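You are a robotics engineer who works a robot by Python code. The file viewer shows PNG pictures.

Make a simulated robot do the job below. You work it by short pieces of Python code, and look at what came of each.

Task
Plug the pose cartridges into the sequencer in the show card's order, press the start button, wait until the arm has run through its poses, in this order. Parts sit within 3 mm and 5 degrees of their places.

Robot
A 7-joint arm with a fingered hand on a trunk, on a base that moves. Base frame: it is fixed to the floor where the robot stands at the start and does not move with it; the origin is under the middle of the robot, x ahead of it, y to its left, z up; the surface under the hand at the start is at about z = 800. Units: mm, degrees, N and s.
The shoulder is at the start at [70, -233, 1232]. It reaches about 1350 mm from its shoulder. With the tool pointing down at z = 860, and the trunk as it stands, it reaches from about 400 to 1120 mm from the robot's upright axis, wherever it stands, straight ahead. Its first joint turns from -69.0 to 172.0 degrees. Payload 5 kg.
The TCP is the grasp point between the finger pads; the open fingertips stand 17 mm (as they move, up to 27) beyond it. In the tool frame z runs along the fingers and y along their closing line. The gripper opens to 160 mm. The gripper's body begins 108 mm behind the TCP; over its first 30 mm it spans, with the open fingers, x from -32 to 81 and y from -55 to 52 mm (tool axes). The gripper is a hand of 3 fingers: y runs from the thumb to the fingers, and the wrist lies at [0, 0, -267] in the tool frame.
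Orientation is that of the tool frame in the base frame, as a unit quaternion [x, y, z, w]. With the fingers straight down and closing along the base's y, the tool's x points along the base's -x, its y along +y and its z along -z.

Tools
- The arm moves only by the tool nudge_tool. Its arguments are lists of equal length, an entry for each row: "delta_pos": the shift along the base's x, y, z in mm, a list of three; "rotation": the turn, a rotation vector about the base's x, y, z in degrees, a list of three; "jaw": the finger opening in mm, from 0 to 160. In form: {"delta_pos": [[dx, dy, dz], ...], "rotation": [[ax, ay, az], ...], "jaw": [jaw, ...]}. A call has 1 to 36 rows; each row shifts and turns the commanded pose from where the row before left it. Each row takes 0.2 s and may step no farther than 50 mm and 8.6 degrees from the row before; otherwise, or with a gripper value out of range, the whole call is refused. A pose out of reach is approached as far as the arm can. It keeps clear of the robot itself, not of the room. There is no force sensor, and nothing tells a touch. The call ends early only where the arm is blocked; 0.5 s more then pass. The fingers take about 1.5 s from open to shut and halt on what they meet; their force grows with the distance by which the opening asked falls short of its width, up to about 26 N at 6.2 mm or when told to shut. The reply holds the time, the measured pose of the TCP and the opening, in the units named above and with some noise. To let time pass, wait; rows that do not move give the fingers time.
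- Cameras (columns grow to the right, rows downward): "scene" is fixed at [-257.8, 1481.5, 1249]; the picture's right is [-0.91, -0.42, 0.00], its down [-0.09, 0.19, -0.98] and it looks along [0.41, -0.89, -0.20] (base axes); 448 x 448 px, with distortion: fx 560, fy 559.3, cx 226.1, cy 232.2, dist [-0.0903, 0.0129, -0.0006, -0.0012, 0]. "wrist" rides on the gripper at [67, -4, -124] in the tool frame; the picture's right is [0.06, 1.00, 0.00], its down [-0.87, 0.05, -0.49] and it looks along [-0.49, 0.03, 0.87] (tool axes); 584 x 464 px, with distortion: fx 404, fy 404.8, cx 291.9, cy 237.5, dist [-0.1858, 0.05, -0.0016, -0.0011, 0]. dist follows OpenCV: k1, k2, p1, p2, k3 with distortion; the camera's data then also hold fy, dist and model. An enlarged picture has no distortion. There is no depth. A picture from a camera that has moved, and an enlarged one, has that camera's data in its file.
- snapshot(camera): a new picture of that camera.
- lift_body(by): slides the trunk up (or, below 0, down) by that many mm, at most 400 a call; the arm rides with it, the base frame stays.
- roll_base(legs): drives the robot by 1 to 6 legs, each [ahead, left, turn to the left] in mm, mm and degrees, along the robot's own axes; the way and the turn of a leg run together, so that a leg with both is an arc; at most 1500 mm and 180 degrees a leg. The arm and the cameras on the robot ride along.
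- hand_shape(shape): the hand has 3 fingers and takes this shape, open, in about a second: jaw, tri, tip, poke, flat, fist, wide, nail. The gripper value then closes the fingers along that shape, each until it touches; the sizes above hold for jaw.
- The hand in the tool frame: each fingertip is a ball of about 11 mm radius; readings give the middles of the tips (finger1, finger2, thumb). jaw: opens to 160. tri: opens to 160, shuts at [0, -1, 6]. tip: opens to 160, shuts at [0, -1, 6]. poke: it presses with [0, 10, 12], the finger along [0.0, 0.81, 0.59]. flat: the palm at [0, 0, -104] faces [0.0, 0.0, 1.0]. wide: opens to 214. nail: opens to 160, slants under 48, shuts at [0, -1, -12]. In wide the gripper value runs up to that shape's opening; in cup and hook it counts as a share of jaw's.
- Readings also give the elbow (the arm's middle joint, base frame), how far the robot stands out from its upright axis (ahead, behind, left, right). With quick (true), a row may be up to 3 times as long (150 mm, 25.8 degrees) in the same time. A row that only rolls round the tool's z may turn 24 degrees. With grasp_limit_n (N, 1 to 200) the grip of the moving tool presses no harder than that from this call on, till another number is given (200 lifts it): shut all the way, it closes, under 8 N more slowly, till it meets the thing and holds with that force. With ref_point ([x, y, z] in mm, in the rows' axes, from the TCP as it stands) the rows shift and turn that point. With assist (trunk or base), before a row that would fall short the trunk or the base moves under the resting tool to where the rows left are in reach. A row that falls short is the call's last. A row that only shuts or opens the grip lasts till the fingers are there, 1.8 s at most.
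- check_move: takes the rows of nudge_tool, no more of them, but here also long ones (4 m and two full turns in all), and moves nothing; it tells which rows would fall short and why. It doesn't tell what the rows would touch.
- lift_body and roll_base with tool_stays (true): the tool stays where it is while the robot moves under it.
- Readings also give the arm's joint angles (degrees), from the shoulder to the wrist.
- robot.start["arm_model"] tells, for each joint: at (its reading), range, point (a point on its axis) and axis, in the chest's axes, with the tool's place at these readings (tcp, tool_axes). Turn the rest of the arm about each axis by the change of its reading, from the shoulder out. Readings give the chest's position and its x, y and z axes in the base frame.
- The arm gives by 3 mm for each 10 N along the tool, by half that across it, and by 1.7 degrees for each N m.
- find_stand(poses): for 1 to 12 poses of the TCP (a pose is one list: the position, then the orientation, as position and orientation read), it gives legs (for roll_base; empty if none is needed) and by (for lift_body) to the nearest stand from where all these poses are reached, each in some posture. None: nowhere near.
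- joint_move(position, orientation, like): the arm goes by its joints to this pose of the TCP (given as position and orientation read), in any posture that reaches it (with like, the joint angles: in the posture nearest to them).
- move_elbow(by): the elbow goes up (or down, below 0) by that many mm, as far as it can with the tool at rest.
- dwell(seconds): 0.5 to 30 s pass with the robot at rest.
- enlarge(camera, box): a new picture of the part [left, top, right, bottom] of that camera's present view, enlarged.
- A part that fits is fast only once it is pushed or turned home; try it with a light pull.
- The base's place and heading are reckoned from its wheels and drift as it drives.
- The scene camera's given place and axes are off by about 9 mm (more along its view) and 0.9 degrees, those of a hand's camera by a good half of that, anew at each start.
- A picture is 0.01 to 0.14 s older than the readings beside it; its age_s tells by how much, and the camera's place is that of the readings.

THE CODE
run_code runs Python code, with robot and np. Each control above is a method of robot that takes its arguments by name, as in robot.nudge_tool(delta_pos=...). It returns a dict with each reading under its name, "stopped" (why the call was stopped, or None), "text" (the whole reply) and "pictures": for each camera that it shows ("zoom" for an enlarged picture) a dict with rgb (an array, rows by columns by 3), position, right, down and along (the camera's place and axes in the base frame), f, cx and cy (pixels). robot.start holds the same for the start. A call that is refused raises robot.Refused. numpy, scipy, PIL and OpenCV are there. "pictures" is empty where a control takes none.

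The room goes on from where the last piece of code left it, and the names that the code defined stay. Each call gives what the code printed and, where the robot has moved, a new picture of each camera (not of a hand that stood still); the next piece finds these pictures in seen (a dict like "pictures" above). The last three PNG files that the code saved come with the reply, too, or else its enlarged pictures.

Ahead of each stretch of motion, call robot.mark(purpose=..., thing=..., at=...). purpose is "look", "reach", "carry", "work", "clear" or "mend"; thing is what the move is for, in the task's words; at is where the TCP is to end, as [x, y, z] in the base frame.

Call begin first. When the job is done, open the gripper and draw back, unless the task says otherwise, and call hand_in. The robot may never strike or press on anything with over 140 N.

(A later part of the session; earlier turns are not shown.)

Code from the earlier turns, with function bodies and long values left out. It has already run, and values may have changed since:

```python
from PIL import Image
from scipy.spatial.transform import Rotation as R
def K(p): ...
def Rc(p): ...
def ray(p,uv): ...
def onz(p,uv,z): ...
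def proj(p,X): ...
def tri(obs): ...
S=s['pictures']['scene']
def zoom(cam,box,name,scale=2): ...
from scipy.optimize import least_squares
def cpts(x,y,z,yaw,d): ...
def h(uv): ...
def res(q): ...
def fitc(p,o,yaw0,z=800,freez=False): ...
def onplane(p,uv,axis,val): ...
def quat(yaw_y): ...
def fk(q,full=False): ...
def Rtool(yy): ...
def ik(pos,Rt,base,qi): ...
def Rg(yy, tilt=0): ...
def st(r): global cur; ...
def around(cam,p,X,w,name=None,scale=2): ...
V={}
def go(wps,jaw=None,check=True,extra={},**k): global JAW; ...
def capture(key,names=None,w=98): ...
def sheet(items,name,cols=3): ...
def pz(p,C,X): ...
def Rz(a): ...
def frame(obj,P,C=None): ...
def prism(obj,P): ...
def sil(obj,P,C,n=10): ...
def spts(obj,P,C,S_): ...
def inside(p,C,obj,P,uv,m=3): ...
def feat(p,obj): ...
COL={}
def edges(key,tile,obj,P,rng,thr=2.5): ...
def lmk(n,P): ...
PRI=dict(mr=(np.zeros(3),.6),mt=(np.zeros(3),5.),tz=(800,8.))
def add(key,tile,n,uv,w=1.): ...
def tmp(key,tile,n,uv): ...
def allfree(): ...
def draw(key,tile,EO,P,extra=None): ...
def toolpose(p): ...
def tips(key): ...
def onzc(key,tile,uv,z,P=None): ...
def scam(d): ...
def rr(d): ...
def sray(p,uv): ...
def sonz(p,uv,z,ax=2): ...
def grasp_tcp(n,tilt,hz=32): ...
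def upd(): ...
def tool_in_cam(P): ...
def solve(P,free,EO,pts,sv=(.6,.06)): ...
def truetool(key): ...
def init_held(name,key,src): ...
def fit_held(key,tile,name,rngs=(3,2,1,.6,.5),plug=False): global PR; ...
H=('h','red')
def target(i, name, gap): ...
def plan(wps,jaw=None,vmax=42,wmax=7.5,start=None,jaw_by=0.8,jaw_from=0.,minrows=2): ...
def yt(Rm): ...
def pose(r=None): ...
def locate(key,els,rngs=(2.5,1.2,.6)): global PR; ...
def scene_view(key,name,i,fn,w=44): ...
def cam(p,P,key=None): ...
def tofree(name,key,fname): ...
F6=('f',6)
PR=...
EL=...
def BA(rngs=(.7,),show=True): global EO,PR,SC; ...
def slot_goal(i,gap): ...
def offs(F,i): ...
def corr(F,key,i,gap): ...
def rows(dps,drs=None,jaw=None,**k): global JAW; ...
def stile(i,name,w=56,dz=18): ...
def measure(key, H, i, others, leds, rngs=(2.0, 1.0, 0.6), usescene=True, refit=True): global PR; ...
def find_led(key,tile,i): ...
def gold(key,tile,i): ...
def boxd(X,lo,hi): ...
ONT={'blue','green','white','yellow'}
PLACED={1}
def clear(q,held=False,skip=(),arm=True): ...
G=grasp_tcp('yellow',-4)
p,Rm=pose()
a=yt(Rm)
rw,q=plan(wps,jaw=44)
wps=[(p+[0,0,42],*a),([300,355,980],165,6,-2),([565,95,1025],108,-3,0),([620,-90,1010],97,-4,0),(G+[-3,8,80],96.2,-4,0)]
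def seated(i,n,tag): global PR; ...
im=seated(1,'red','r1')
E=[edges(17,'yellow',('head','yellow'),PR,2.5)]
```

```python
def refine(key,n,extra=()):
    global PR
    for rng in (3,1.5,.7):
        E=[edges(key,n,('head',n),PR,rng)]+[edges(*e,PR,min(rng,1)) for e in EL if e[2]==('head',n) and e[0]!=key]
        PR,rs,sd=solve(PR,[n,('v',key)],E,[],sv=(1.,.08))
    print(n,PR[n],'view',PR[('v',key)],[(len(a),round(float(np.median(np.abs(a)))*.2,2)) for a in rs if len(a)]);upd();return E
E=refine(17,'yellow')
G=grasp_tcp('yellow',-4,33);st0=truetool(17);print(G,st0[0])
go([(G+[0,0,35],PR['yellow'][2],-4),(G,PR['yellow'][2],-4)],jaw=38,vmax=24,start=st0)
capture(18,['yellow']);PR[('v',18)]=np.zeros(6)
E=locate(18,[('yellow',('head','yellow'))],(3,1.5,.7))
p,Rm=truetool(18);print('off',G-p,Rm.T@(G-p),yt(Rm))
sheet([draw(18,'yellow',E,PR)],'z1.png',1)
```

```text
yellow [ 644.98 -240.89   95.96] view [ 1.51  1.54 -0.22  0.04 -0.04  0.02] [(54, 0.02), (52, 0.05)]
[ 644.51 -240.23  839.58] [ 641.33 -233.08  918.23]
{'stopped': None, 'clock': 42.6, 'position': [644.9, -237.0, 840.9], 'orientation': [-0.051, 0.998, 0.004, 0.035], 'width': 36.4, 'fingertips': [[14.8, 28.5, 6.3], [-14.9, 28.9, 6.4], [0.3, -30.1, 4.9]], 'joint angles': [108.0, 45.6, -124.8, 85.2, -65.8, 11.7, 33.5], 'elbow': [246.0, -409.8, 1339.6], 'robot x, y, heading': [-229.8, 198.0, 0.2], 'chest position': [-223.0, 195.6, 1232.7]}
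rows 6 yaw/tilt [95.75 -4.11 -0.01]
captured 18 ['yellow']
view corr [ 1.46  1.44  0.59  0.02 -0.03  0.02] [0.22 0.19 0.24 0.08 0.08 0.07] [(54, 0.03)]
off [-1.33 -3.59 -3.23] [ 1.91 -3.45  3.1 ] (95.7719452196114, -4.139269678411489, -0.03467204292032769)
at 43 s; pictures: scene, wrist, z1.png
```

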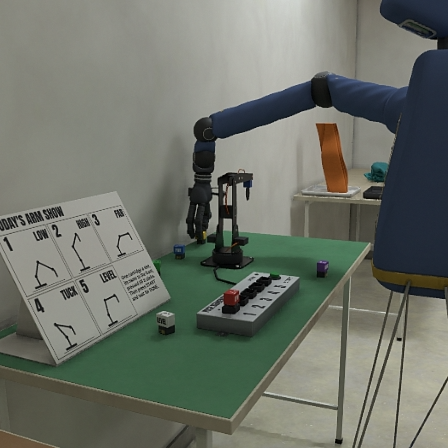

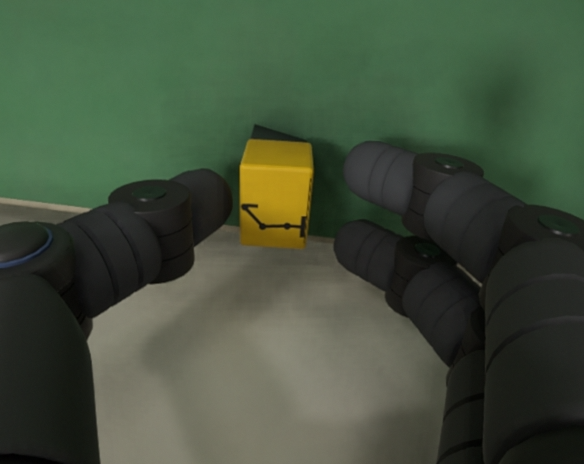

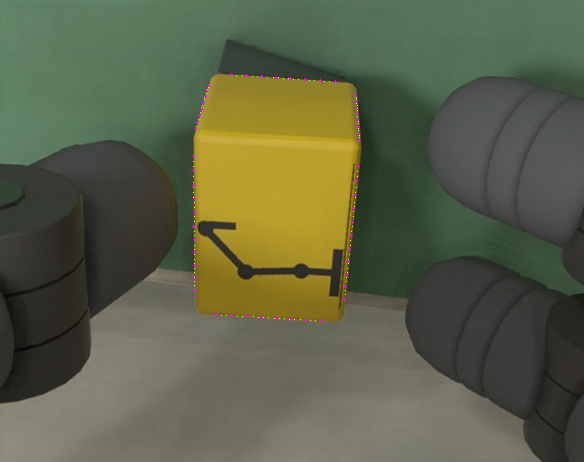

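```python
def grasp_tcp(n,tilt,hz=33):
    x,y,a=PR[n];return np.array([x,y,PR['tz'][0]+hz])-Rg(a,tilt)@[0,0,5.8]
def close_on(n,key,tilt,j0):
    G=grasp_tcp(n,tilt);p,Rm=truetool(key);d=G-p;print('trim',d)
    rows([d*.6,d*.4,[0,0,0],[0,0,0]],jaw=[j0,j0-4,25,12])
    k=key+1;capture(k,[n]);V[k]['z']['held']=zoom('wrist',[160,100,430,314],None);PR[('v',k)]=PR[('v',key)].copy()
    H=('h',n);COL[H]=n;init_held(H,k,n);E=fit_held(k,'held',H,(4,3,2,1,.6,.5));sheet([draw(k,'held',E,PR)],'z1.png',1);return H
H=close_on('yellow',18,-4,38)
T,Rw=target(2,H,7);a=yt(Rw);print(T,a);p,_=pose();a0=yt(_)
ONT.discard('yellow')
wps=[(p+[-2,0,50],*a0),([620,-110,1010],98,-4,0),([565,95,1025],110,-4,a[2]*.3),([300,315,975],168,a[1],a[2]),(T+[0,0,28],*a),(T,*a)]
rw,q=plan(wps);print(len(q));clear(q,True);print(robot.check_move(**rw)['text'])
```

```text
trim [-1.25 -4.29 -3.23]
{'stopped': None, 'clock': 44.6, 'position': [642.7, -241.1, 839.2], 'orientation': [-0.052, 0.998, 0.002, 0.035], 'width': 23.8, 'fingertips': [[14.4, 20.9, 5.4], [-14.4, 21.2, 5.1], [0.1, -19.9, 3.2]], 'joint angles': [107.9, 45.9, -124.8, 85.2, -65.6, 11.5, 33.3], 'elbow': [242.5, -413.8, 1340.8], 'robot x, y, heading': [-229.8, 198.0, 0.3], 'chest position': [-223.2, 195.6, 1232.7]}
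captured 19 ['yellow']
held: bottom in tool [ 3.18 -0.62 37.98] head mid in tool [0.18 0.81 7.96] | world [ 645.97 -240.7   801.58] yaw/pitch/roll [96.36  2.59  1.46] n 48 med 0.023 sd [0.31 0.51 0.35 1.29 0.28 0.64]
[216.63 388.57 896.08] (181.18748306531973, -5.704604812071687, -2.719289747860398)
25
clearance {'wall': (32, 0), 'toy': (32, 3), 'card': (103, 16), 'blue': (128, 7), 'green': (136, 12), 'white': (130, 24), 'in1': (11, 24)}
every row is in reach
fingertips at the last pose, as now bent (base frame): [[194.0, 372.0, 889.0], [193.0, 402.0, 892.0], [235.0, 388.0, 891.0]]
at 45 s; pictures: scene, wrist, z1.png
```

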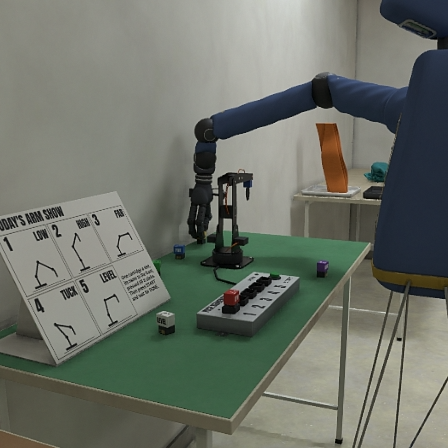

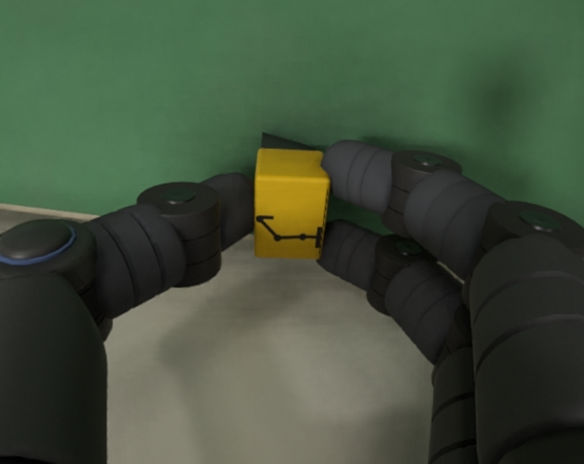

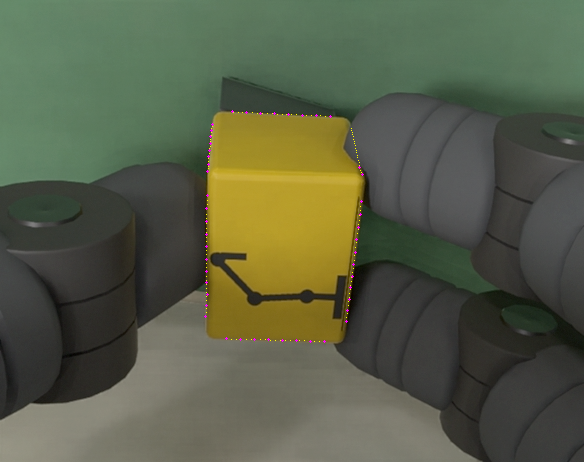

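```python
def fit_held2(key,H):
    global PR
    for rng in (1.5,1,.6):
        E=[edges(key,'held',('head',H),PR,min(rng,.8)),edges(key,'held',('plug',H),PR,rng,thr=1.5)]
        PR,rs,sd=solve(PR,[H],E,[])
    o,Rm=frame(('head',H),PR,cam(V[key]['W'],PR,key));print('with plug',o,R.from_matrix(Rm).as_euler('ZYX',degrees=True),[(len(a),round(float(np.median(np.abs(a)))*.2,2)) for a in rs if len(a)],sd[H]);return E
E=fit_held2(19,H)
T,Rw=target(2,H,7);a=yt(Rw);print(T,a)
wps=[(p+[-2,0,50],*a0),([620,-110,1010],98,-4,0),([565,95,1025],110,-4,a[2]*.3),([300,315,975],168,a[1],a[2]),(T+[0,0,28],*a),(T,*a)]
robot.mark(purpose='carry',thing='HIGH cartridge to slot 2',at=[float(x) for x in target(2,H,-12.6)[0]])
go(wps)
F=measure(20,H,2,[2,3],[2,3],rngs=(3,1.5,.6))
```

```text
with plug [ 646.18 -240.61  801.65] [96.3   2.48  0.92] [(48, 0.02), (16, 0.07)] [0.12 0.12 0.25 0.31 0.27 0.29]
[216.62 388.72 896.01] (181.24039584845806, -5.159503944894599, -2.602653090458114)
{'stopped': None, 'clock': 50.7, 'position': [214.1, 386.9, 893.5], 'orientation': [0.713, -0.7, -0.047, -0.016], 'width': 22.7, 'fingertips': [[15.0, 21.4, 5.3], [-15.2, 21.3, 5.6], [0.1, -19.9, 3.2]], 'joint angles': [111.9, 1.2, -107.3, 125.4, -58.5, 7.8, 32.8], 'elbow': [365.9, -3.8, 1432.5], 'robot x, y, heading': [-229.8, 198.0, 0.3], 'chest position': [-224.9, 200.3, 1232.1]}
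rows 25 yaw/tilt [181.01  -5.05  -2.42]
captured 20 ['s2', 's3']
view corr [-0.69 -1.87  0.39 -0.12  0.04  0.02] [0.22 0.23 0.26 0.08 0.08 0.06] [(24, 0.09), (44, 0.08), (2, 0.22)]
held: bottom in tool [ 2.87 -1.61 38.03] head mid in tool [-0.12  0.43  8.05] | world [214.41 385.63 854.86] yaw/pitch/roll [-178.71    1.42    0.77] n 49 med 0.059 sd [0.31 0.51 0.35 1.29 0.28 0.65]
plug bottom - mouth [-1.02 -3.53  3.87] rot [-0.73 -1.44 -0.48]
joint [(24, 0.08), (44, 0.05), (49, 0.06), (41, 0.05), (10, 0.24), (2, 0.23)] [0.12 0.15 0.05 0.18 0.24 0.21]
plug bottom - mouth [-0.85 -3.01  4.43] rot [ 0.76 -1.56 -0.51]
at 51 s; pictures: scene, wrist, z1.png
```

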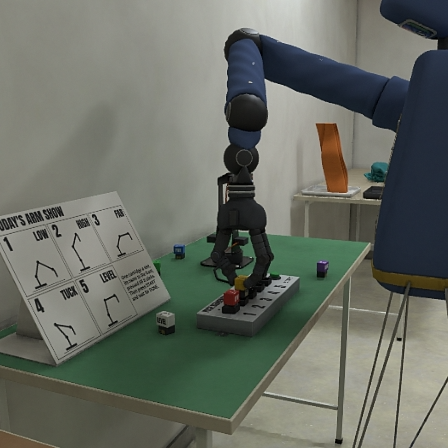

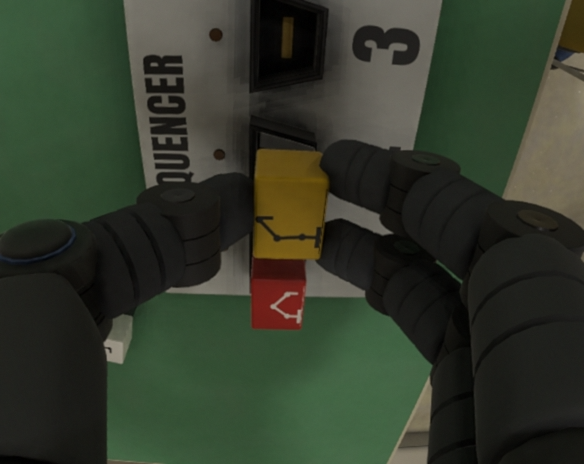

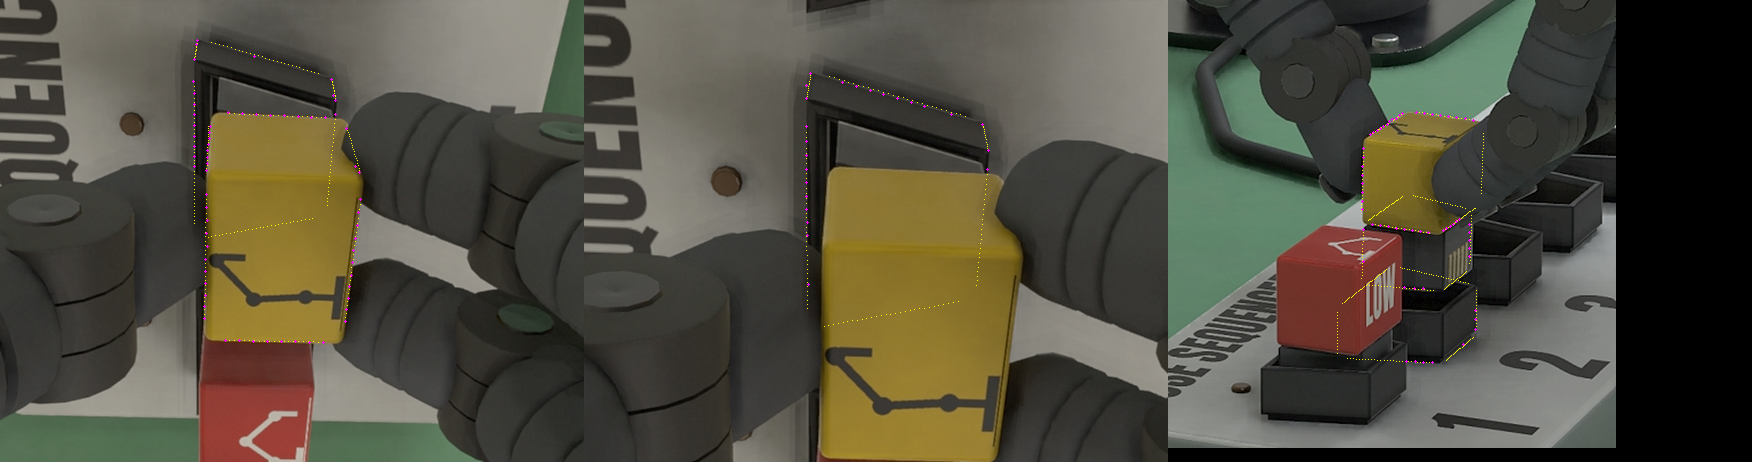

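```python
im0=draw(20,'held',[edges(20,'held',('plug',F),PR,.5)],PR)
d,rv=corr(F,20,2,2.);print(d,rv)
rows([d*.5,d*.5,[0,0,0]],[rv*.5,rv*.5,[0,0,0]])
F=measure(21,H,2,[2,3],[2,3])
sheet([im0,draw(21,'held',[edges(21,'held',('plug',F),PR,.5)],PR)],'z2.png',2)
```

```text
[ 1.89  3.52 -2.43] [-0.76  1.56  0.51]
{'stopped': None, 'clock': 51.7, 'position': [216.9, 391.0, 890.7], 'orientation': [0.715, -0.697, -0.054, -0.001], 'width': 22.7, 'fingertips': [[15.0, 21.4, 5.3], [-15.2, 21.3, 5.6], [0.1, -19.9, 3.2]], 'joint angles': [111.7, 0.9, -107.8, 123.7, -57.8, 10.0, 31.2], 'elbow': [368.2, -5.4, 1432.0], 'robot x, y, heading': [-229.8, 198.0, 0.3], 'chest position': [-223.5, 199.5, 1233.9]}
captured 21 ['s2', 's3']
view corr [-0.22 -0.89  0.45 -0.02  0.03  0.01] [0.22 0.24 0.34 0.08 0.08 0.05] [(21, 0.04), (34, 0.02), (2, 0.16)]
held: bottom in tool [ 2.87 -1.58 37.97] head mid in tool [-0.09  0.43  7.98] | world [215.67 389.56 853.27] yaw/pitch/roll [-178.17   -0.34    1.06] n 49 med 0.056 sd [0.31 0.49 0.35 1.24 0.28 0.64]
plug bottom - mouth [0.24 0.4  2.28] rot [-1.07  0.31  0.08]
joint [(21, 0.08), (34, 0.03), (49, 0.08), (39, 0.05), (5, 0.26), (2, 0.14)] [0.15 0.15 0.05 0.19 0.26 0.25]
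plug bottom - mouth [0.25 1.08 2.19] rot [0.46 0.16 0.2 ]
at 52 s; pictures: scene, wrist, z1.png, z2.png
```

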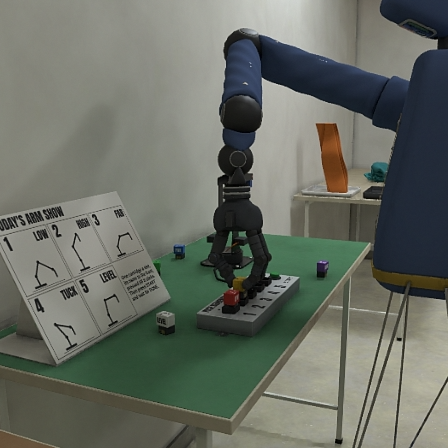

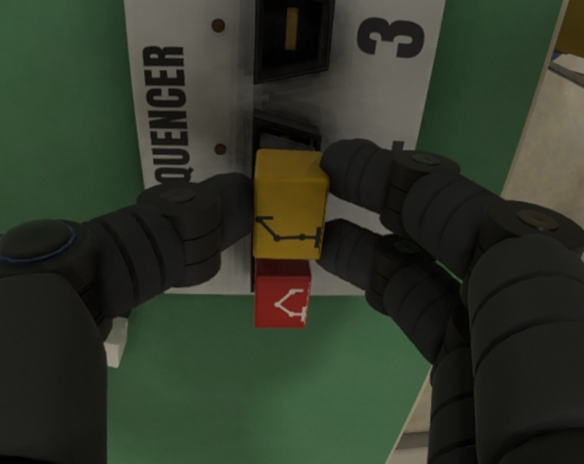

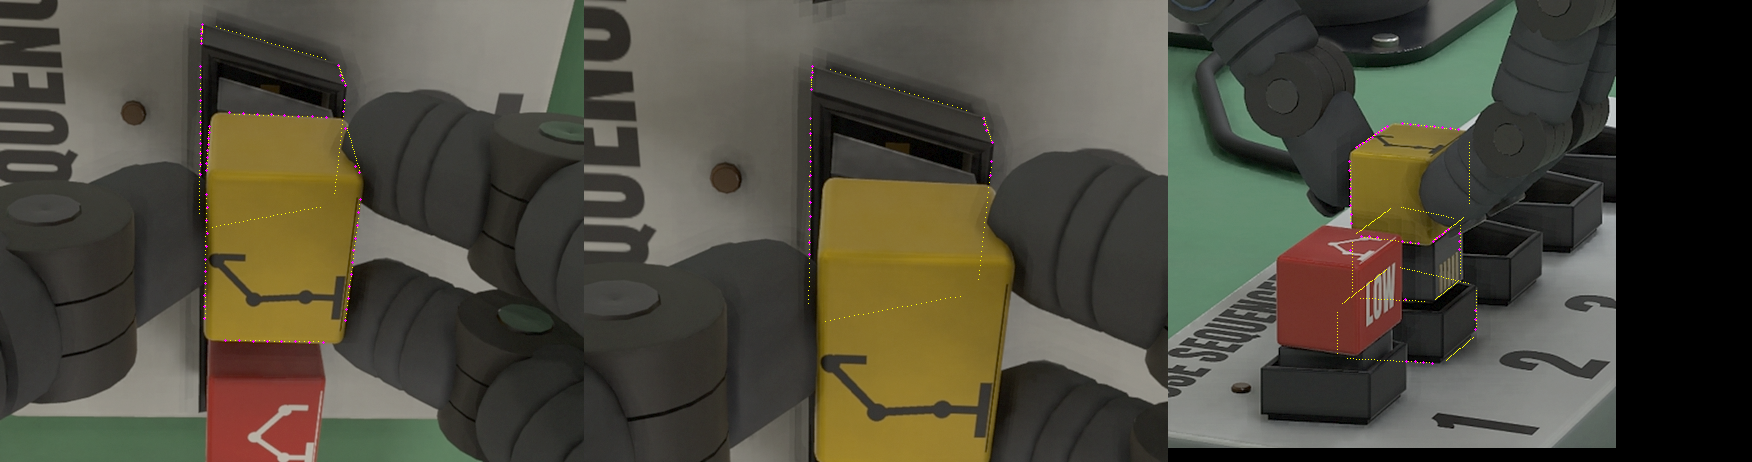

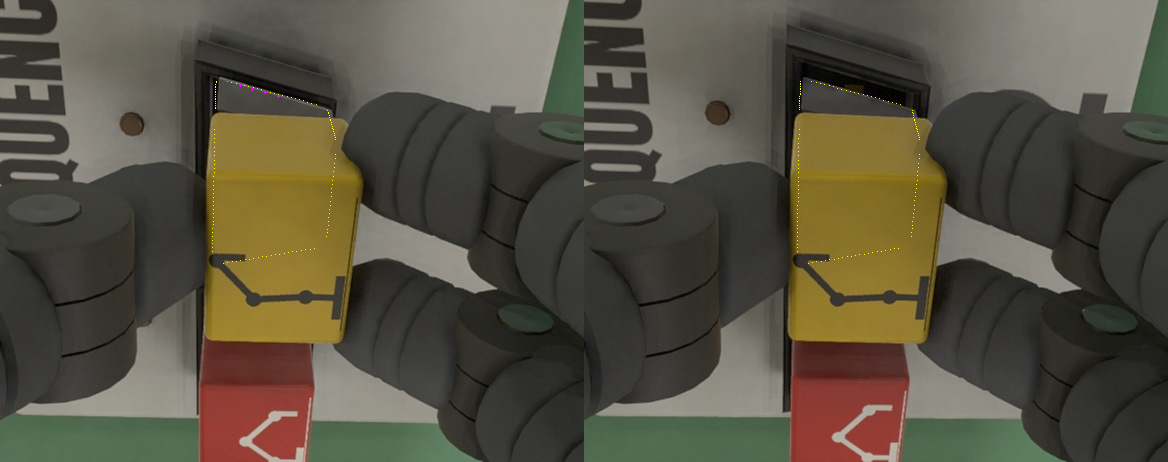

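```python
def depth(F,i): return (frame(('head',F),PR)[0]-slot_goal(i,0)[0])
def press(F,key,H,i,others,leds):
    e=depth(F,i);t=truetool(key)[0]
    robot.mark(purpose='work',thing='press %s cartridge into slot %d'%(NAME[H[1]],i),at=[float(x) for x in t-e+[0,0,-12.7]])
    dz=-6.5-e[2];c=-e[:2]*.8
    rows([[c[0]*.7,c[1]*.7,dz*.15],[c[0]*.3,c[1]*.3,dz*.25],[0,0,dz*.3],[0,0,dz*.3]])
    F=measure(key+1,H,i,others,leds);e=depth(F,i)
    if e[2]>-3.2: print('NOT ENTERED');return F
    rows([[0,0,z] for z in (-3,-4,-4,-3.5,-3,0)])   # nominal -24
    return measure(key+2,H,i,others,leds)
NAME=dict(red='LOW',yellow='HIGH',blue='FAR',green='TUCK',white='LEVEL')
F=press(F,21,H,2,[2,3],[2,3])
```

```text
{'stopped': None, 'clock': 53.0, 'position': [216.8, 390.9, 883.6], 'orientation': [0.715, -0.697, -0.054, -0.001], 'width': 22.7, 'fingertips': [[15.0, 21.4, 5.3], [-15.2, 21.3, 5.6], [0.1, -19.9, 3.2]], 'joint angles': [111.2, 0.8, -108.2, 123.5, -57.8, 9.4, 30.9], 'elbow': [371.7, 1.9, 1424.4], 'robot x, y, heading': [-229.8, 198.0, 0.2], 'chest position': [-223.7, 199.4, 1234.0]}
captured 22 ['s2', 's3']
view corr [-1.81 -1.34  0.34 -0.06  0.06  0.02] [0.21 0.23 0.32 0.08 0.08 0.06] [(22, 0.07), (35, 0.05), (2, 0.1)]
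held: bottom in tool [ 3.48 -1.35 37.78] head mid in tool [-0.    0.53  7.84] | world [215.84 388.28 846.77] yaw/pitch/roll [-178.01   -0.76    2.19] n 49 med 0.05 sd [0.31 0.52 0.39 1.34 0.27 0.64]
plug bottom - mouth [ 0.41 -0.88 -4.22] rot [-2.21  0.69  0.25]
joint [(22, 0.06), (35, 0.03), (49, 0.05), (35, 0.03), (8, 0.24), (2, 0.11)] [0.15 0.16 0.05 0.19 0.28 0.25]
plug bottom - mouth [ 0.37 -0.18 -3.9 ] rot [-0.5   0.82  0.23]
{'stopped': None, 'clock': 54.3, 'position': [216.0, 390.3, 874.6], 'orientation': [0.715, -0.698, -0.054, -0.004], 'width': 23.6, 'fingertips': [[15.5, 21.0, 5.2], [-14.6, 21.2, 5.7], [-0.1, -19.0, 2.7]], 'joint angles': [110.3, 0.6, -108.9, 123.4, -57.6, 8.3, 30.6], 'elbow': [371.4, -3.2, 1417.5], 'robot x, y, heading': [-229.8, 198.0, 0.3], 'chest position': [-226.0, 200.2, 1232.7]}
captured 23 ['s2', 's3']
view corr [-0.28 -0.96 -0.45 -0.09  0.03  0.04] [0.2  0.21 0.27 0.08 0.08 0.06] [(29, 0.19), (36, 0.06), (2, 0.18), (2, 0.15)]
held: bottom in tool [ 3.37 -1.16 36.52] head mid in tool [-0.02  0.84  6.57] | world [215.68 388.07 838.1 ] yaw/pitch/roll [-177.86   -0.27    1.86] n 49 med 0.049 sd [0.3  0.48 0.37 1.24 0.27 0.63]
plug bottom - mouth [  0.25  -1.09 -12.89] rot [-1.86  0.21  0.39]
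joint [(29, 0.21), (36, 0.06), (48, 0.05), (29, 0.05), (2, 0.19), (2, 0.14)] [0.2  0.15 0.05 0.2  0.29 0.32]
plug bottom - mouth [  0.26  -0.32 -12.77] rot [-0.13  0.3   0.27]
at 54 s; pictures: scene, wrist, z1.png
```

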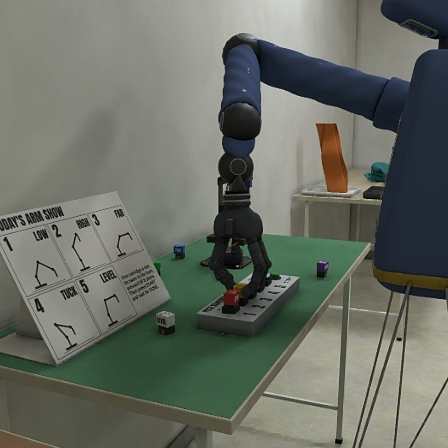

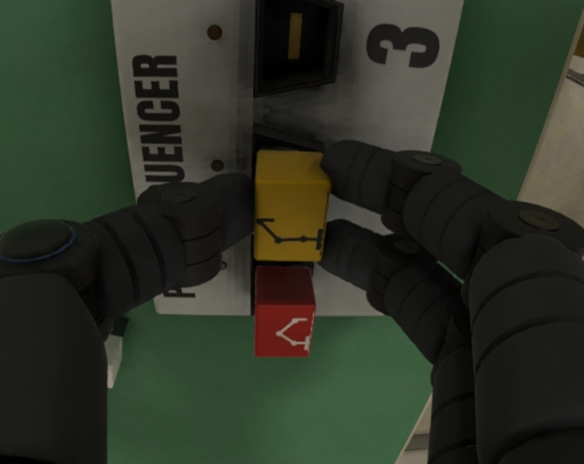

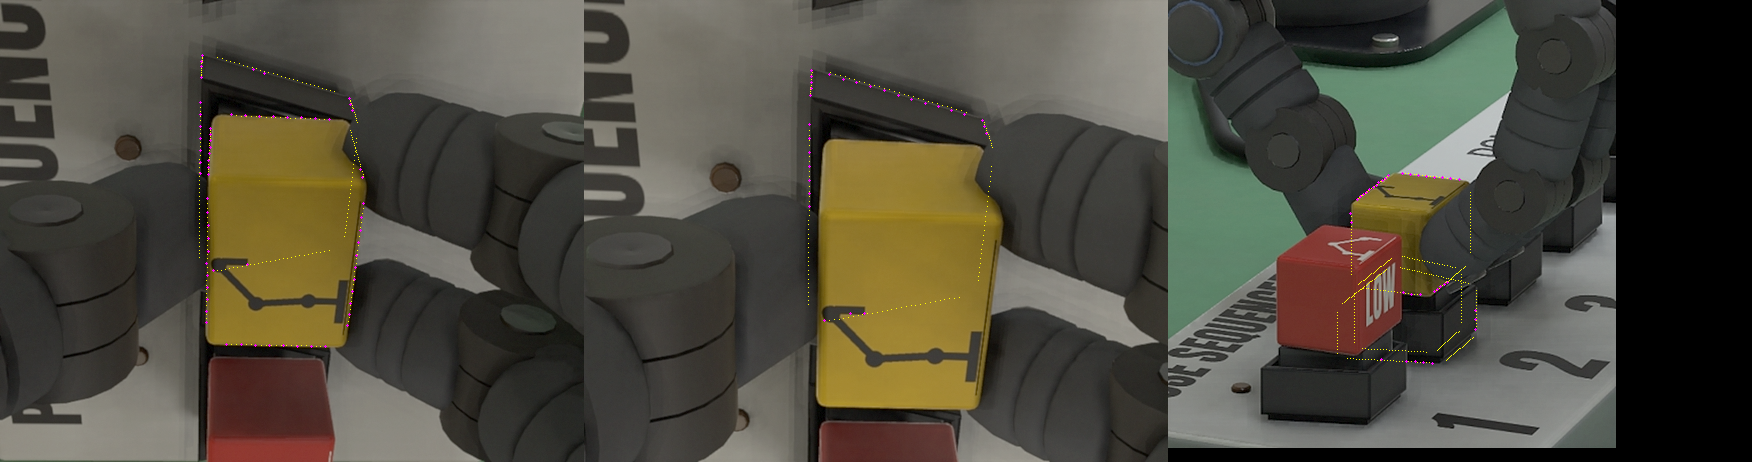

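```python
def pull(key,H,i,others,leds,up=14.):
    robot.mark(purpose='work',thing='light pull on %s cartridge in slot %d'%(NAME[H[1]],i),at=[float(x) for x in np.array(cur['position'])+[0,0,2]])
    rows([[0,0,z*up/15] for z in (4,5,3,2,1,0)])
    return measure(key,H,i,others,leds)
F=pull(24,H,2,[2,3],[2,3])
```

```text
{'stopped': None, 'clock': 55.6, 'position': [216.4, 390.0, 878.5], 'orientation': [0.716, -0.697, -0.054, 0.0], 'width': 22.4, 'fingertips': [[15.6, 21.2, 6.0], [-14.7, 20.9, 5.5], [-0.2, -18.9, 3.9]], 'joint angles': [110.5, 0.8, -108.5, 123.5, -57.9, 8.8, 30.7], 'elbow': [370.6, -0.8, 1418.7], 'robot x, y, heading': [-229.8, 198.0, 0.3], 'chest position': [-223.8, 199.4, 1232.4]}
captured 24 ['s2', 's3']
view corr [-0.5  -0.81 -0.79 -0.07  0.03  0.04] [0.2  0.21 0.29 0.08 0.08 0.06] [(21, 0.07), (35, 0.07), (2, 0.16)]
held: bottom in tool [ 3.35 -0.55 38.2 ] head mid in tool [0.01 1.11 8.23] | world [215.75 388.21 838.99] yaw/pitch/roll [-178.04   -1.08    1.88] n 49 med 0.053 sd [0.3  0.52 0.37 1.32 0.28 0.63]
plug bottom - mouth [  0.32  -0.94 -12.  ] rot [-1.91  1.02  0.23]
joint [(21, 0.09), (35, 0.04), (48, 0.05), (31, 0.03), (2, 0.18)] [0.2  0.15 0.05 0.21 0.29 0.32]
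plug bottom - mouth [  0.34  -0.4  -11.53] rot [-0.36  1.12  0.11]
at 56 s; pictures: scene, wrist, z1.png
```

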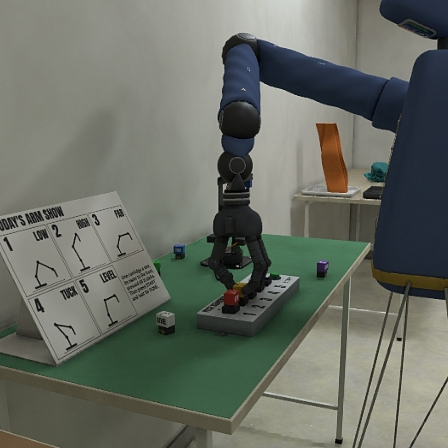

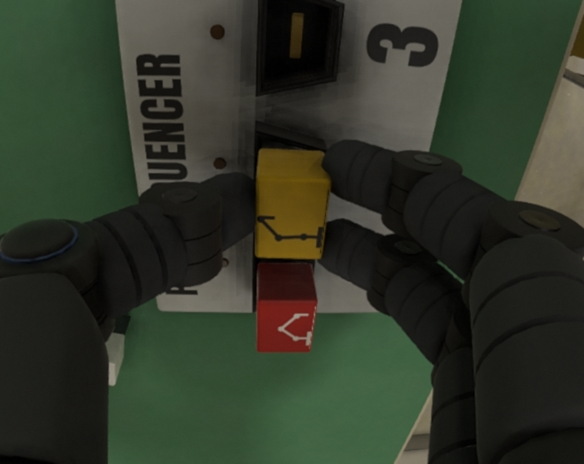

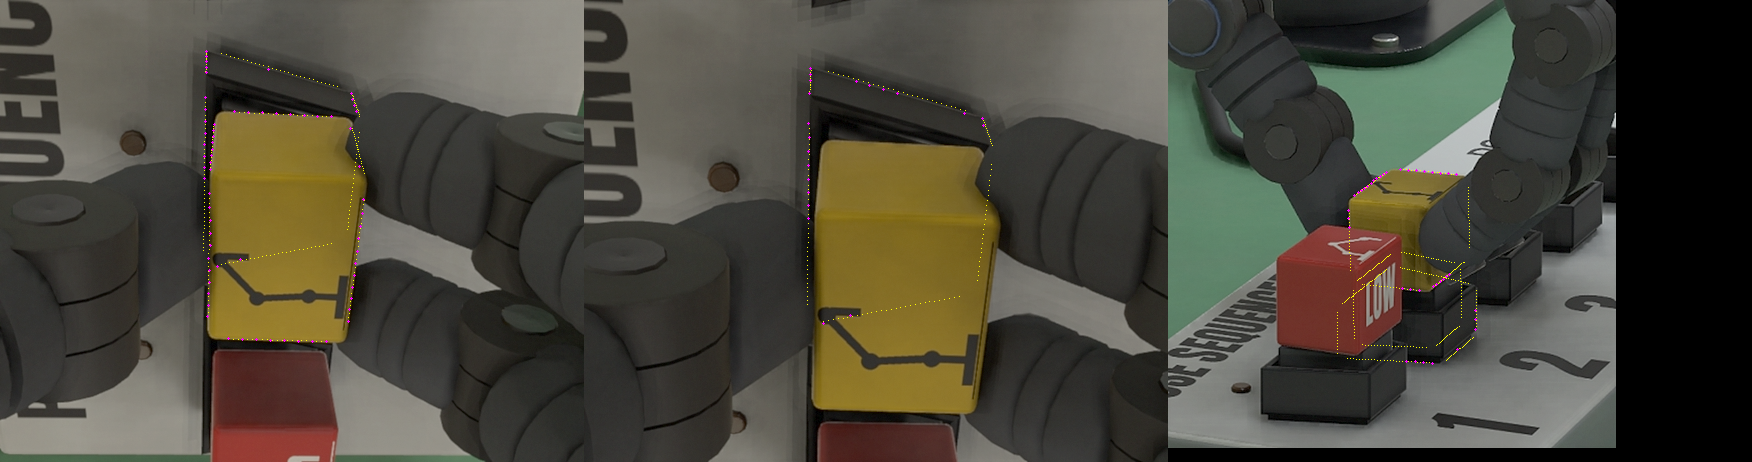

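```python
rows([[0,0,z] for z in (0,0,1.5,2,1.5,0)],grasp_limit_n=2)
F=measure(25,H,2,[2,3],[2,3],refit=True,rngs=(4,2,1,.6))
```

```text
{'stopped': None, 'clock': 57.3, 'position': [217.4, 389.0, 882.5], 'orientation': [0.716, -0.697, -0.053, -0.001], 'width': 23.1, 'fingertips': [[14.9, 21.5, 5.5], [-15.0, 22.5, 5.8], [0.1, -21.5, 3.2]], 'joint angles': [110.9, 0.9, -108.1, 123.6, -58.1, 9.2, 30.8], 'elbow': [371.3, -3.7, 1421.5], 'robot x, y, heading': [-229.8, 198.0, 0.3], 'chest position': [-223.9, 199.4, 1232.5]}
captured 25 ['s2', 's3']
view corr [ 0.2  -0.12 -0.14 -0.05  0.02  0.07] [0.21 0.22 0.29 0.08 0.08 0.05] [(28, 0.04), (35, 0.06), (2, 0.15)]
held: bottom in tool [ 4.55 -0.56 43.59] head mid in tool [ 0.1   0.58 13.74] | world [215.4  387.27 839.68] yaw/pitch/roll [-177.81   -2.16    3.94] n 54 med 0.046 sd [0.25 0.6  0.45 1.57 0.27 0.55]
plug bottom - mouth [ -0.04  -1.89 -11.31] rot [-4.01  2.02  0.51]
joint [(28, 0.04), (35, 0.06), (54, 0.06), (34, 0.03), (2, 0.16)] [0.18 0.15 0.05 0.2  0.28 0.29]
plug bottom - mouth [ -0.03  -0.34 -10.91] rot [-0.25  2.12  0.31]
at 57 s; pictures: scene, wrist, z1.png
```

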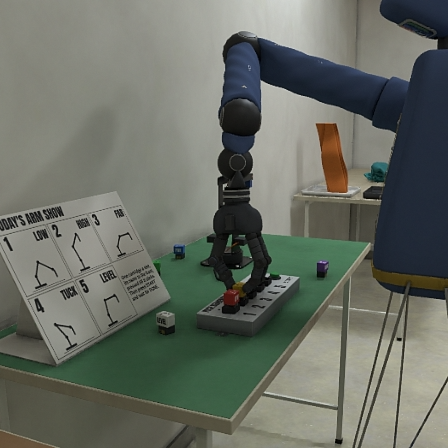

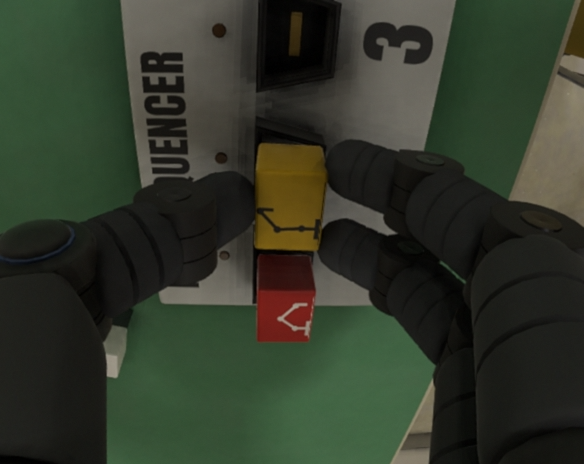

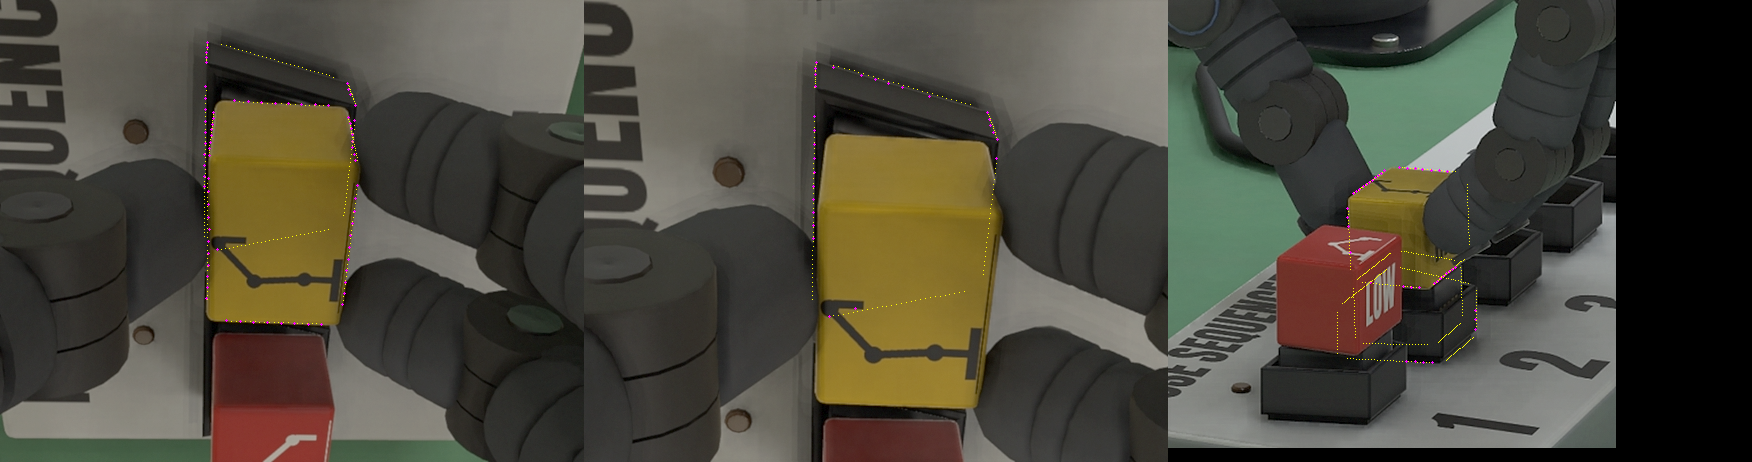

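```python
u,v=proj(S,frame(('slot',1),PR)[0]+[0,0,8])[0]
p=zoom('scene',[int(u-17),int(v-17),int(u+17),int(v+17)],None);V['S']['z']['big1']=p
Image.fromarray((255*np.clip(p['rgb']/200.,0,1)**.5).astype(np.uint8)).resize((1344,1344),Image.BICUBIC).save('z1.png')
p=V['S']['z']['h6']
Image.fromarray((255*np.clip(p['rgb'][0:260,120:380]/200.,0,1)**.5).astype(np.uint8)).resize((1300,1300),Image.BICUBIC).save('z2.png')
```

```text
at 57 s; pictures: z1.png, z2.png
```

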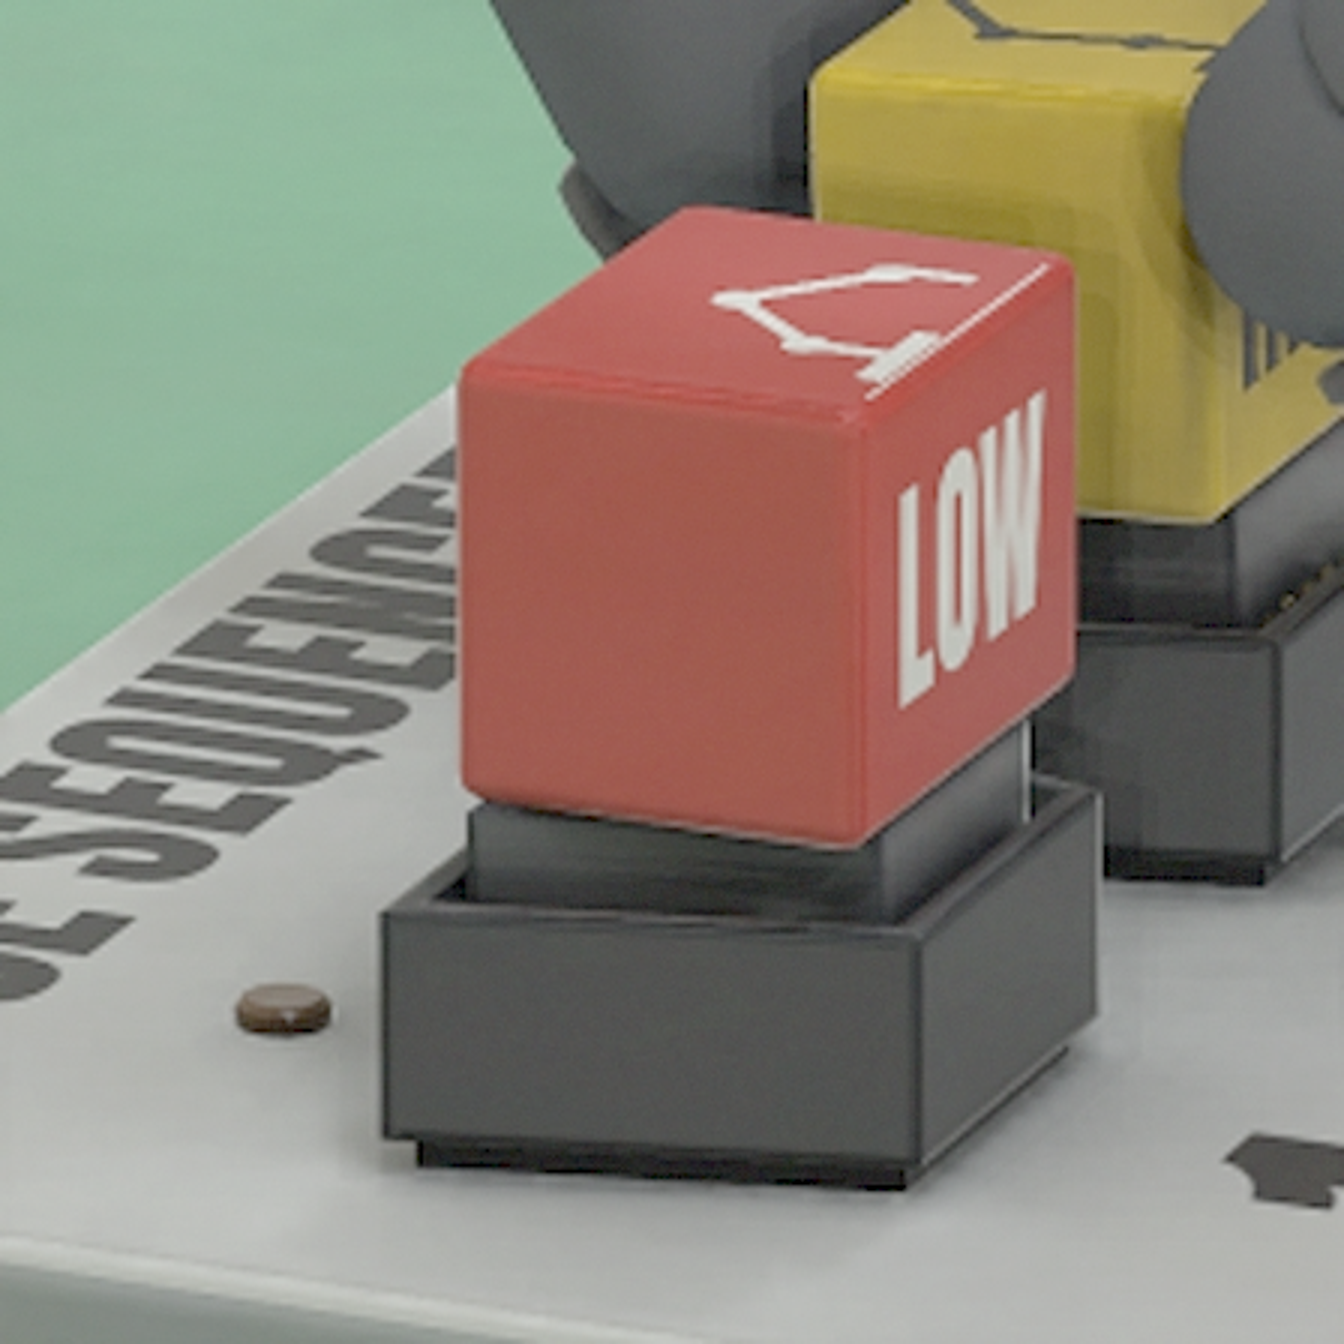

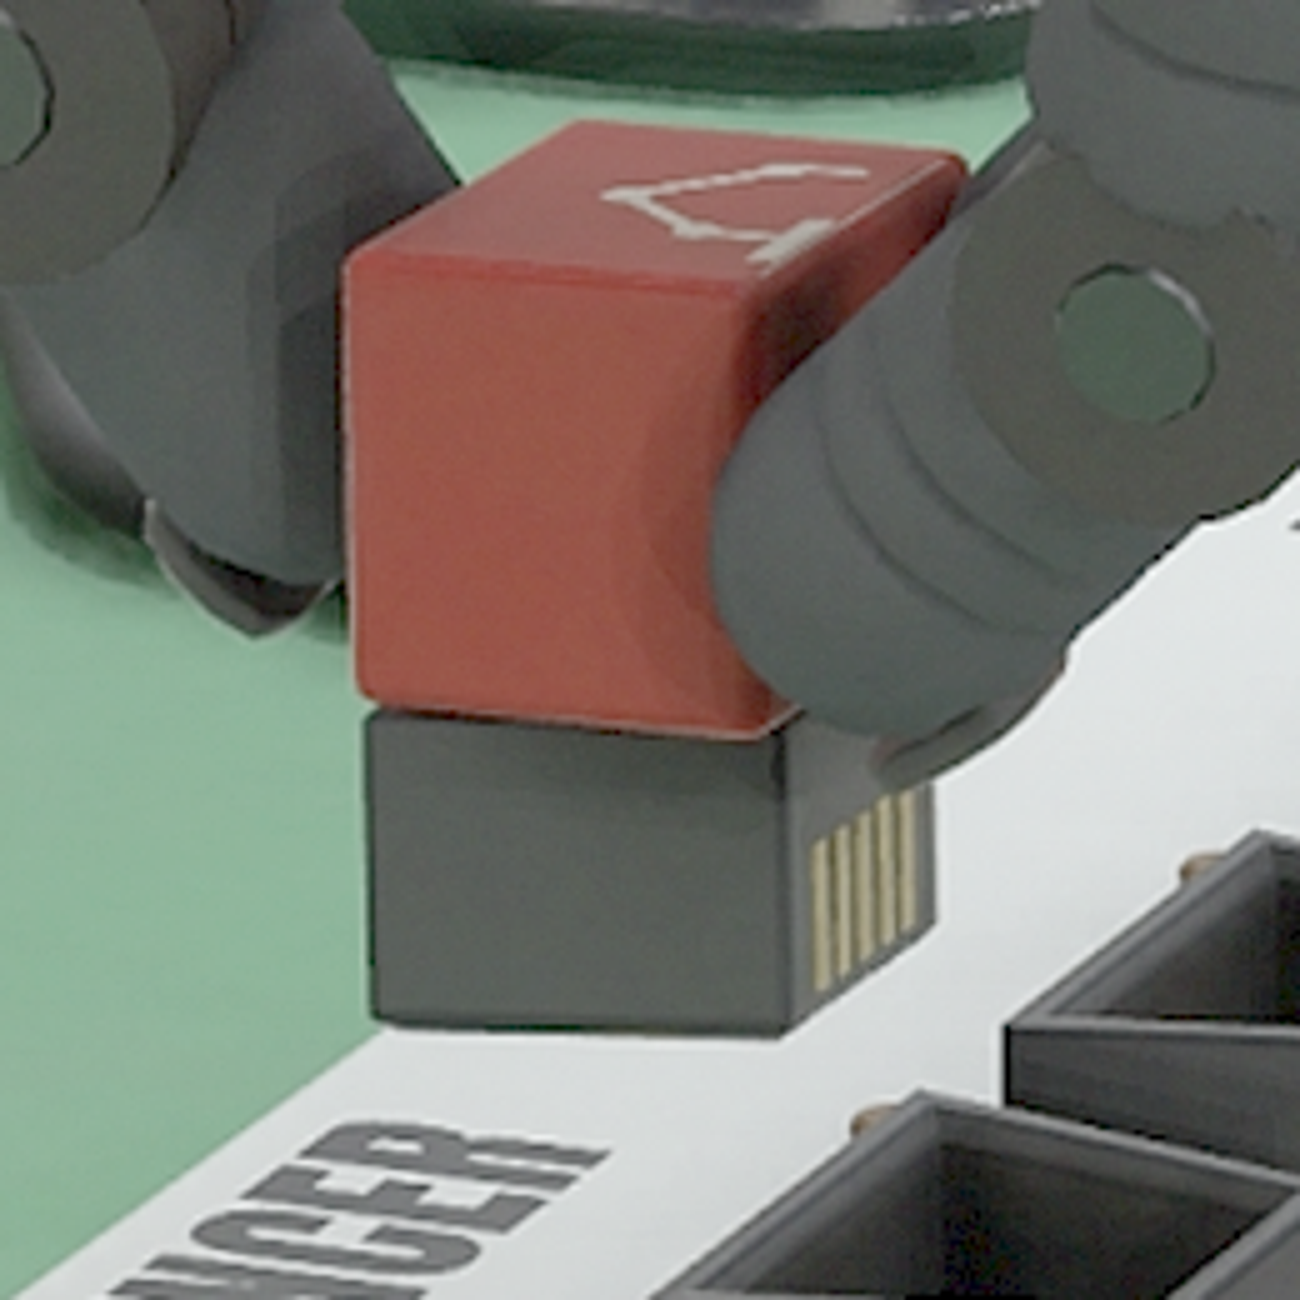

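```python
def zat(p,uv,xy):
    C=cam(p,PR,'S');g=least_squares(lambda z:pz(p,C,[xy[0],xy[1],z[0]])[0][1]-uv[1],[850.]);return g.x[0],pz(p,C,[xy[0],xy[1],g.x[0]])[0][0]-uv[0]
p=V['S']['z']['big1'];f3=lambda uv:(np.array(uv)+.5)/3-.5
cb=lmk(('cor',1,3),PR);cf=lmk(('cor',1,0),PR);o,Rs=frame(('slot',1),PR);pb=o+Rs@[-10.9,-15.6,0]
print('collar back top/bottom',zat(p,f3((381,912)),cb),zat(p,f3((385,1139)),cb))
print('collar front top/bottom',zat(p,f3((918,934)),cf),zat(p,f3((919,1164)),cf))
print('plug top',zat(p,f3((469,813)),pb))
p=V['S']['z']['h6'];f5=lambda uv:(np.array(uv)+.5)/5-.5+[120,0]
o,Rm=frame(('head',F6),PR);q=o+Rm@[-10.9,-15.6,9]
print('held plug top/bottom',zat(p,f5((363,716)),q),zat(p,f5((371,1025)),q))
```

```text
collar back top/bottom (np.float64(850.7385341008065), np.float64(-1.3526076516556174)) (np.float64(837.877362025518), np.float64(-2.211863488090785))
collar front top/bottom (np.float64(851.0693886181524), np.float64(-0.485151171224004)) (np.float64(838.0876956530059), np.float64(-0.7453574000776939))
plug top (np.float64(855.368944600285), np.float64(-1.0826130299672343))
held plug top/bottom (np.float64(898.4203413146759), np.float64(0.9047544063088822)) (np.float64(881.3702022846892), np.float64(-0.37481406191957944))
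at 57 s; pictures: none, as the robot has not moved
```

```python
robot.mark(purpose='mend',thing='HIGH cartridge: grip anew, lift clear, press home in slot 2',at=[216,390,875])
rows([[-.5,0,0],[-.3,.3,-3.5],[0,.2,-3.5],[0,0,0]],jaw=[30,31,31,31])
F=measure(26,H,2,[2,3],[2,3],refit=False,rngs=(.6,)) if False else None
im=seated(2,'yellow','y1')
capture(26,['s2','s3']);PR[('v',26)]=np.zeros(6);E=locate(26,[('s2',('slot',2)),('s3',('slot',3))],(2,1,.6))
p,Rm=truetool(26);o,Rh=frame(('head',('f','y1')),PR);print('head mid in tool',Rm.T@(o+Rh[:,2]*30.2-p))
sheet([V[26]['z']['s2'],im],'z1.png',2)
```

```text
{'stopped': None, 'clock': 58.8, 'position': [217.2, 391.3, 878.0], 'orientation': [0.716, -0.697, -0.053, -0.001], 'width': 30.8, 'fingertips': [[15.2, 25.6, 6.7], [-14.8, 26.1, 7.1], [-0.1, -27.6, 4.9]], 'joint angles': [110.4, 0.6, -108.4, 123.4, -58.0, 8.6, 30.8], 'elbow': [372.0, -0.9, 1418.9], 'robot x, y, heading': [-229.8, 198.0, 0.3], 'chest position': [-223.9, 199.4, 1232.5]}
yellow plug bottom - mouth [  0.04  -0.01 -10.89] rot [-0.12  1.85  0.47]
captured 26 ['s2', 's3']
view corr [-0.01 -1.32  0.23 -0.06  0.02 -0.03] [0.2  0.21 0.29 0.08 0.08 0.05] [(33, 0.06), (34, 0.02)]
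head mid in tool [1.41 1.04 8.  ]
at 59 s; pictures: scene, wrist, z1.png
```

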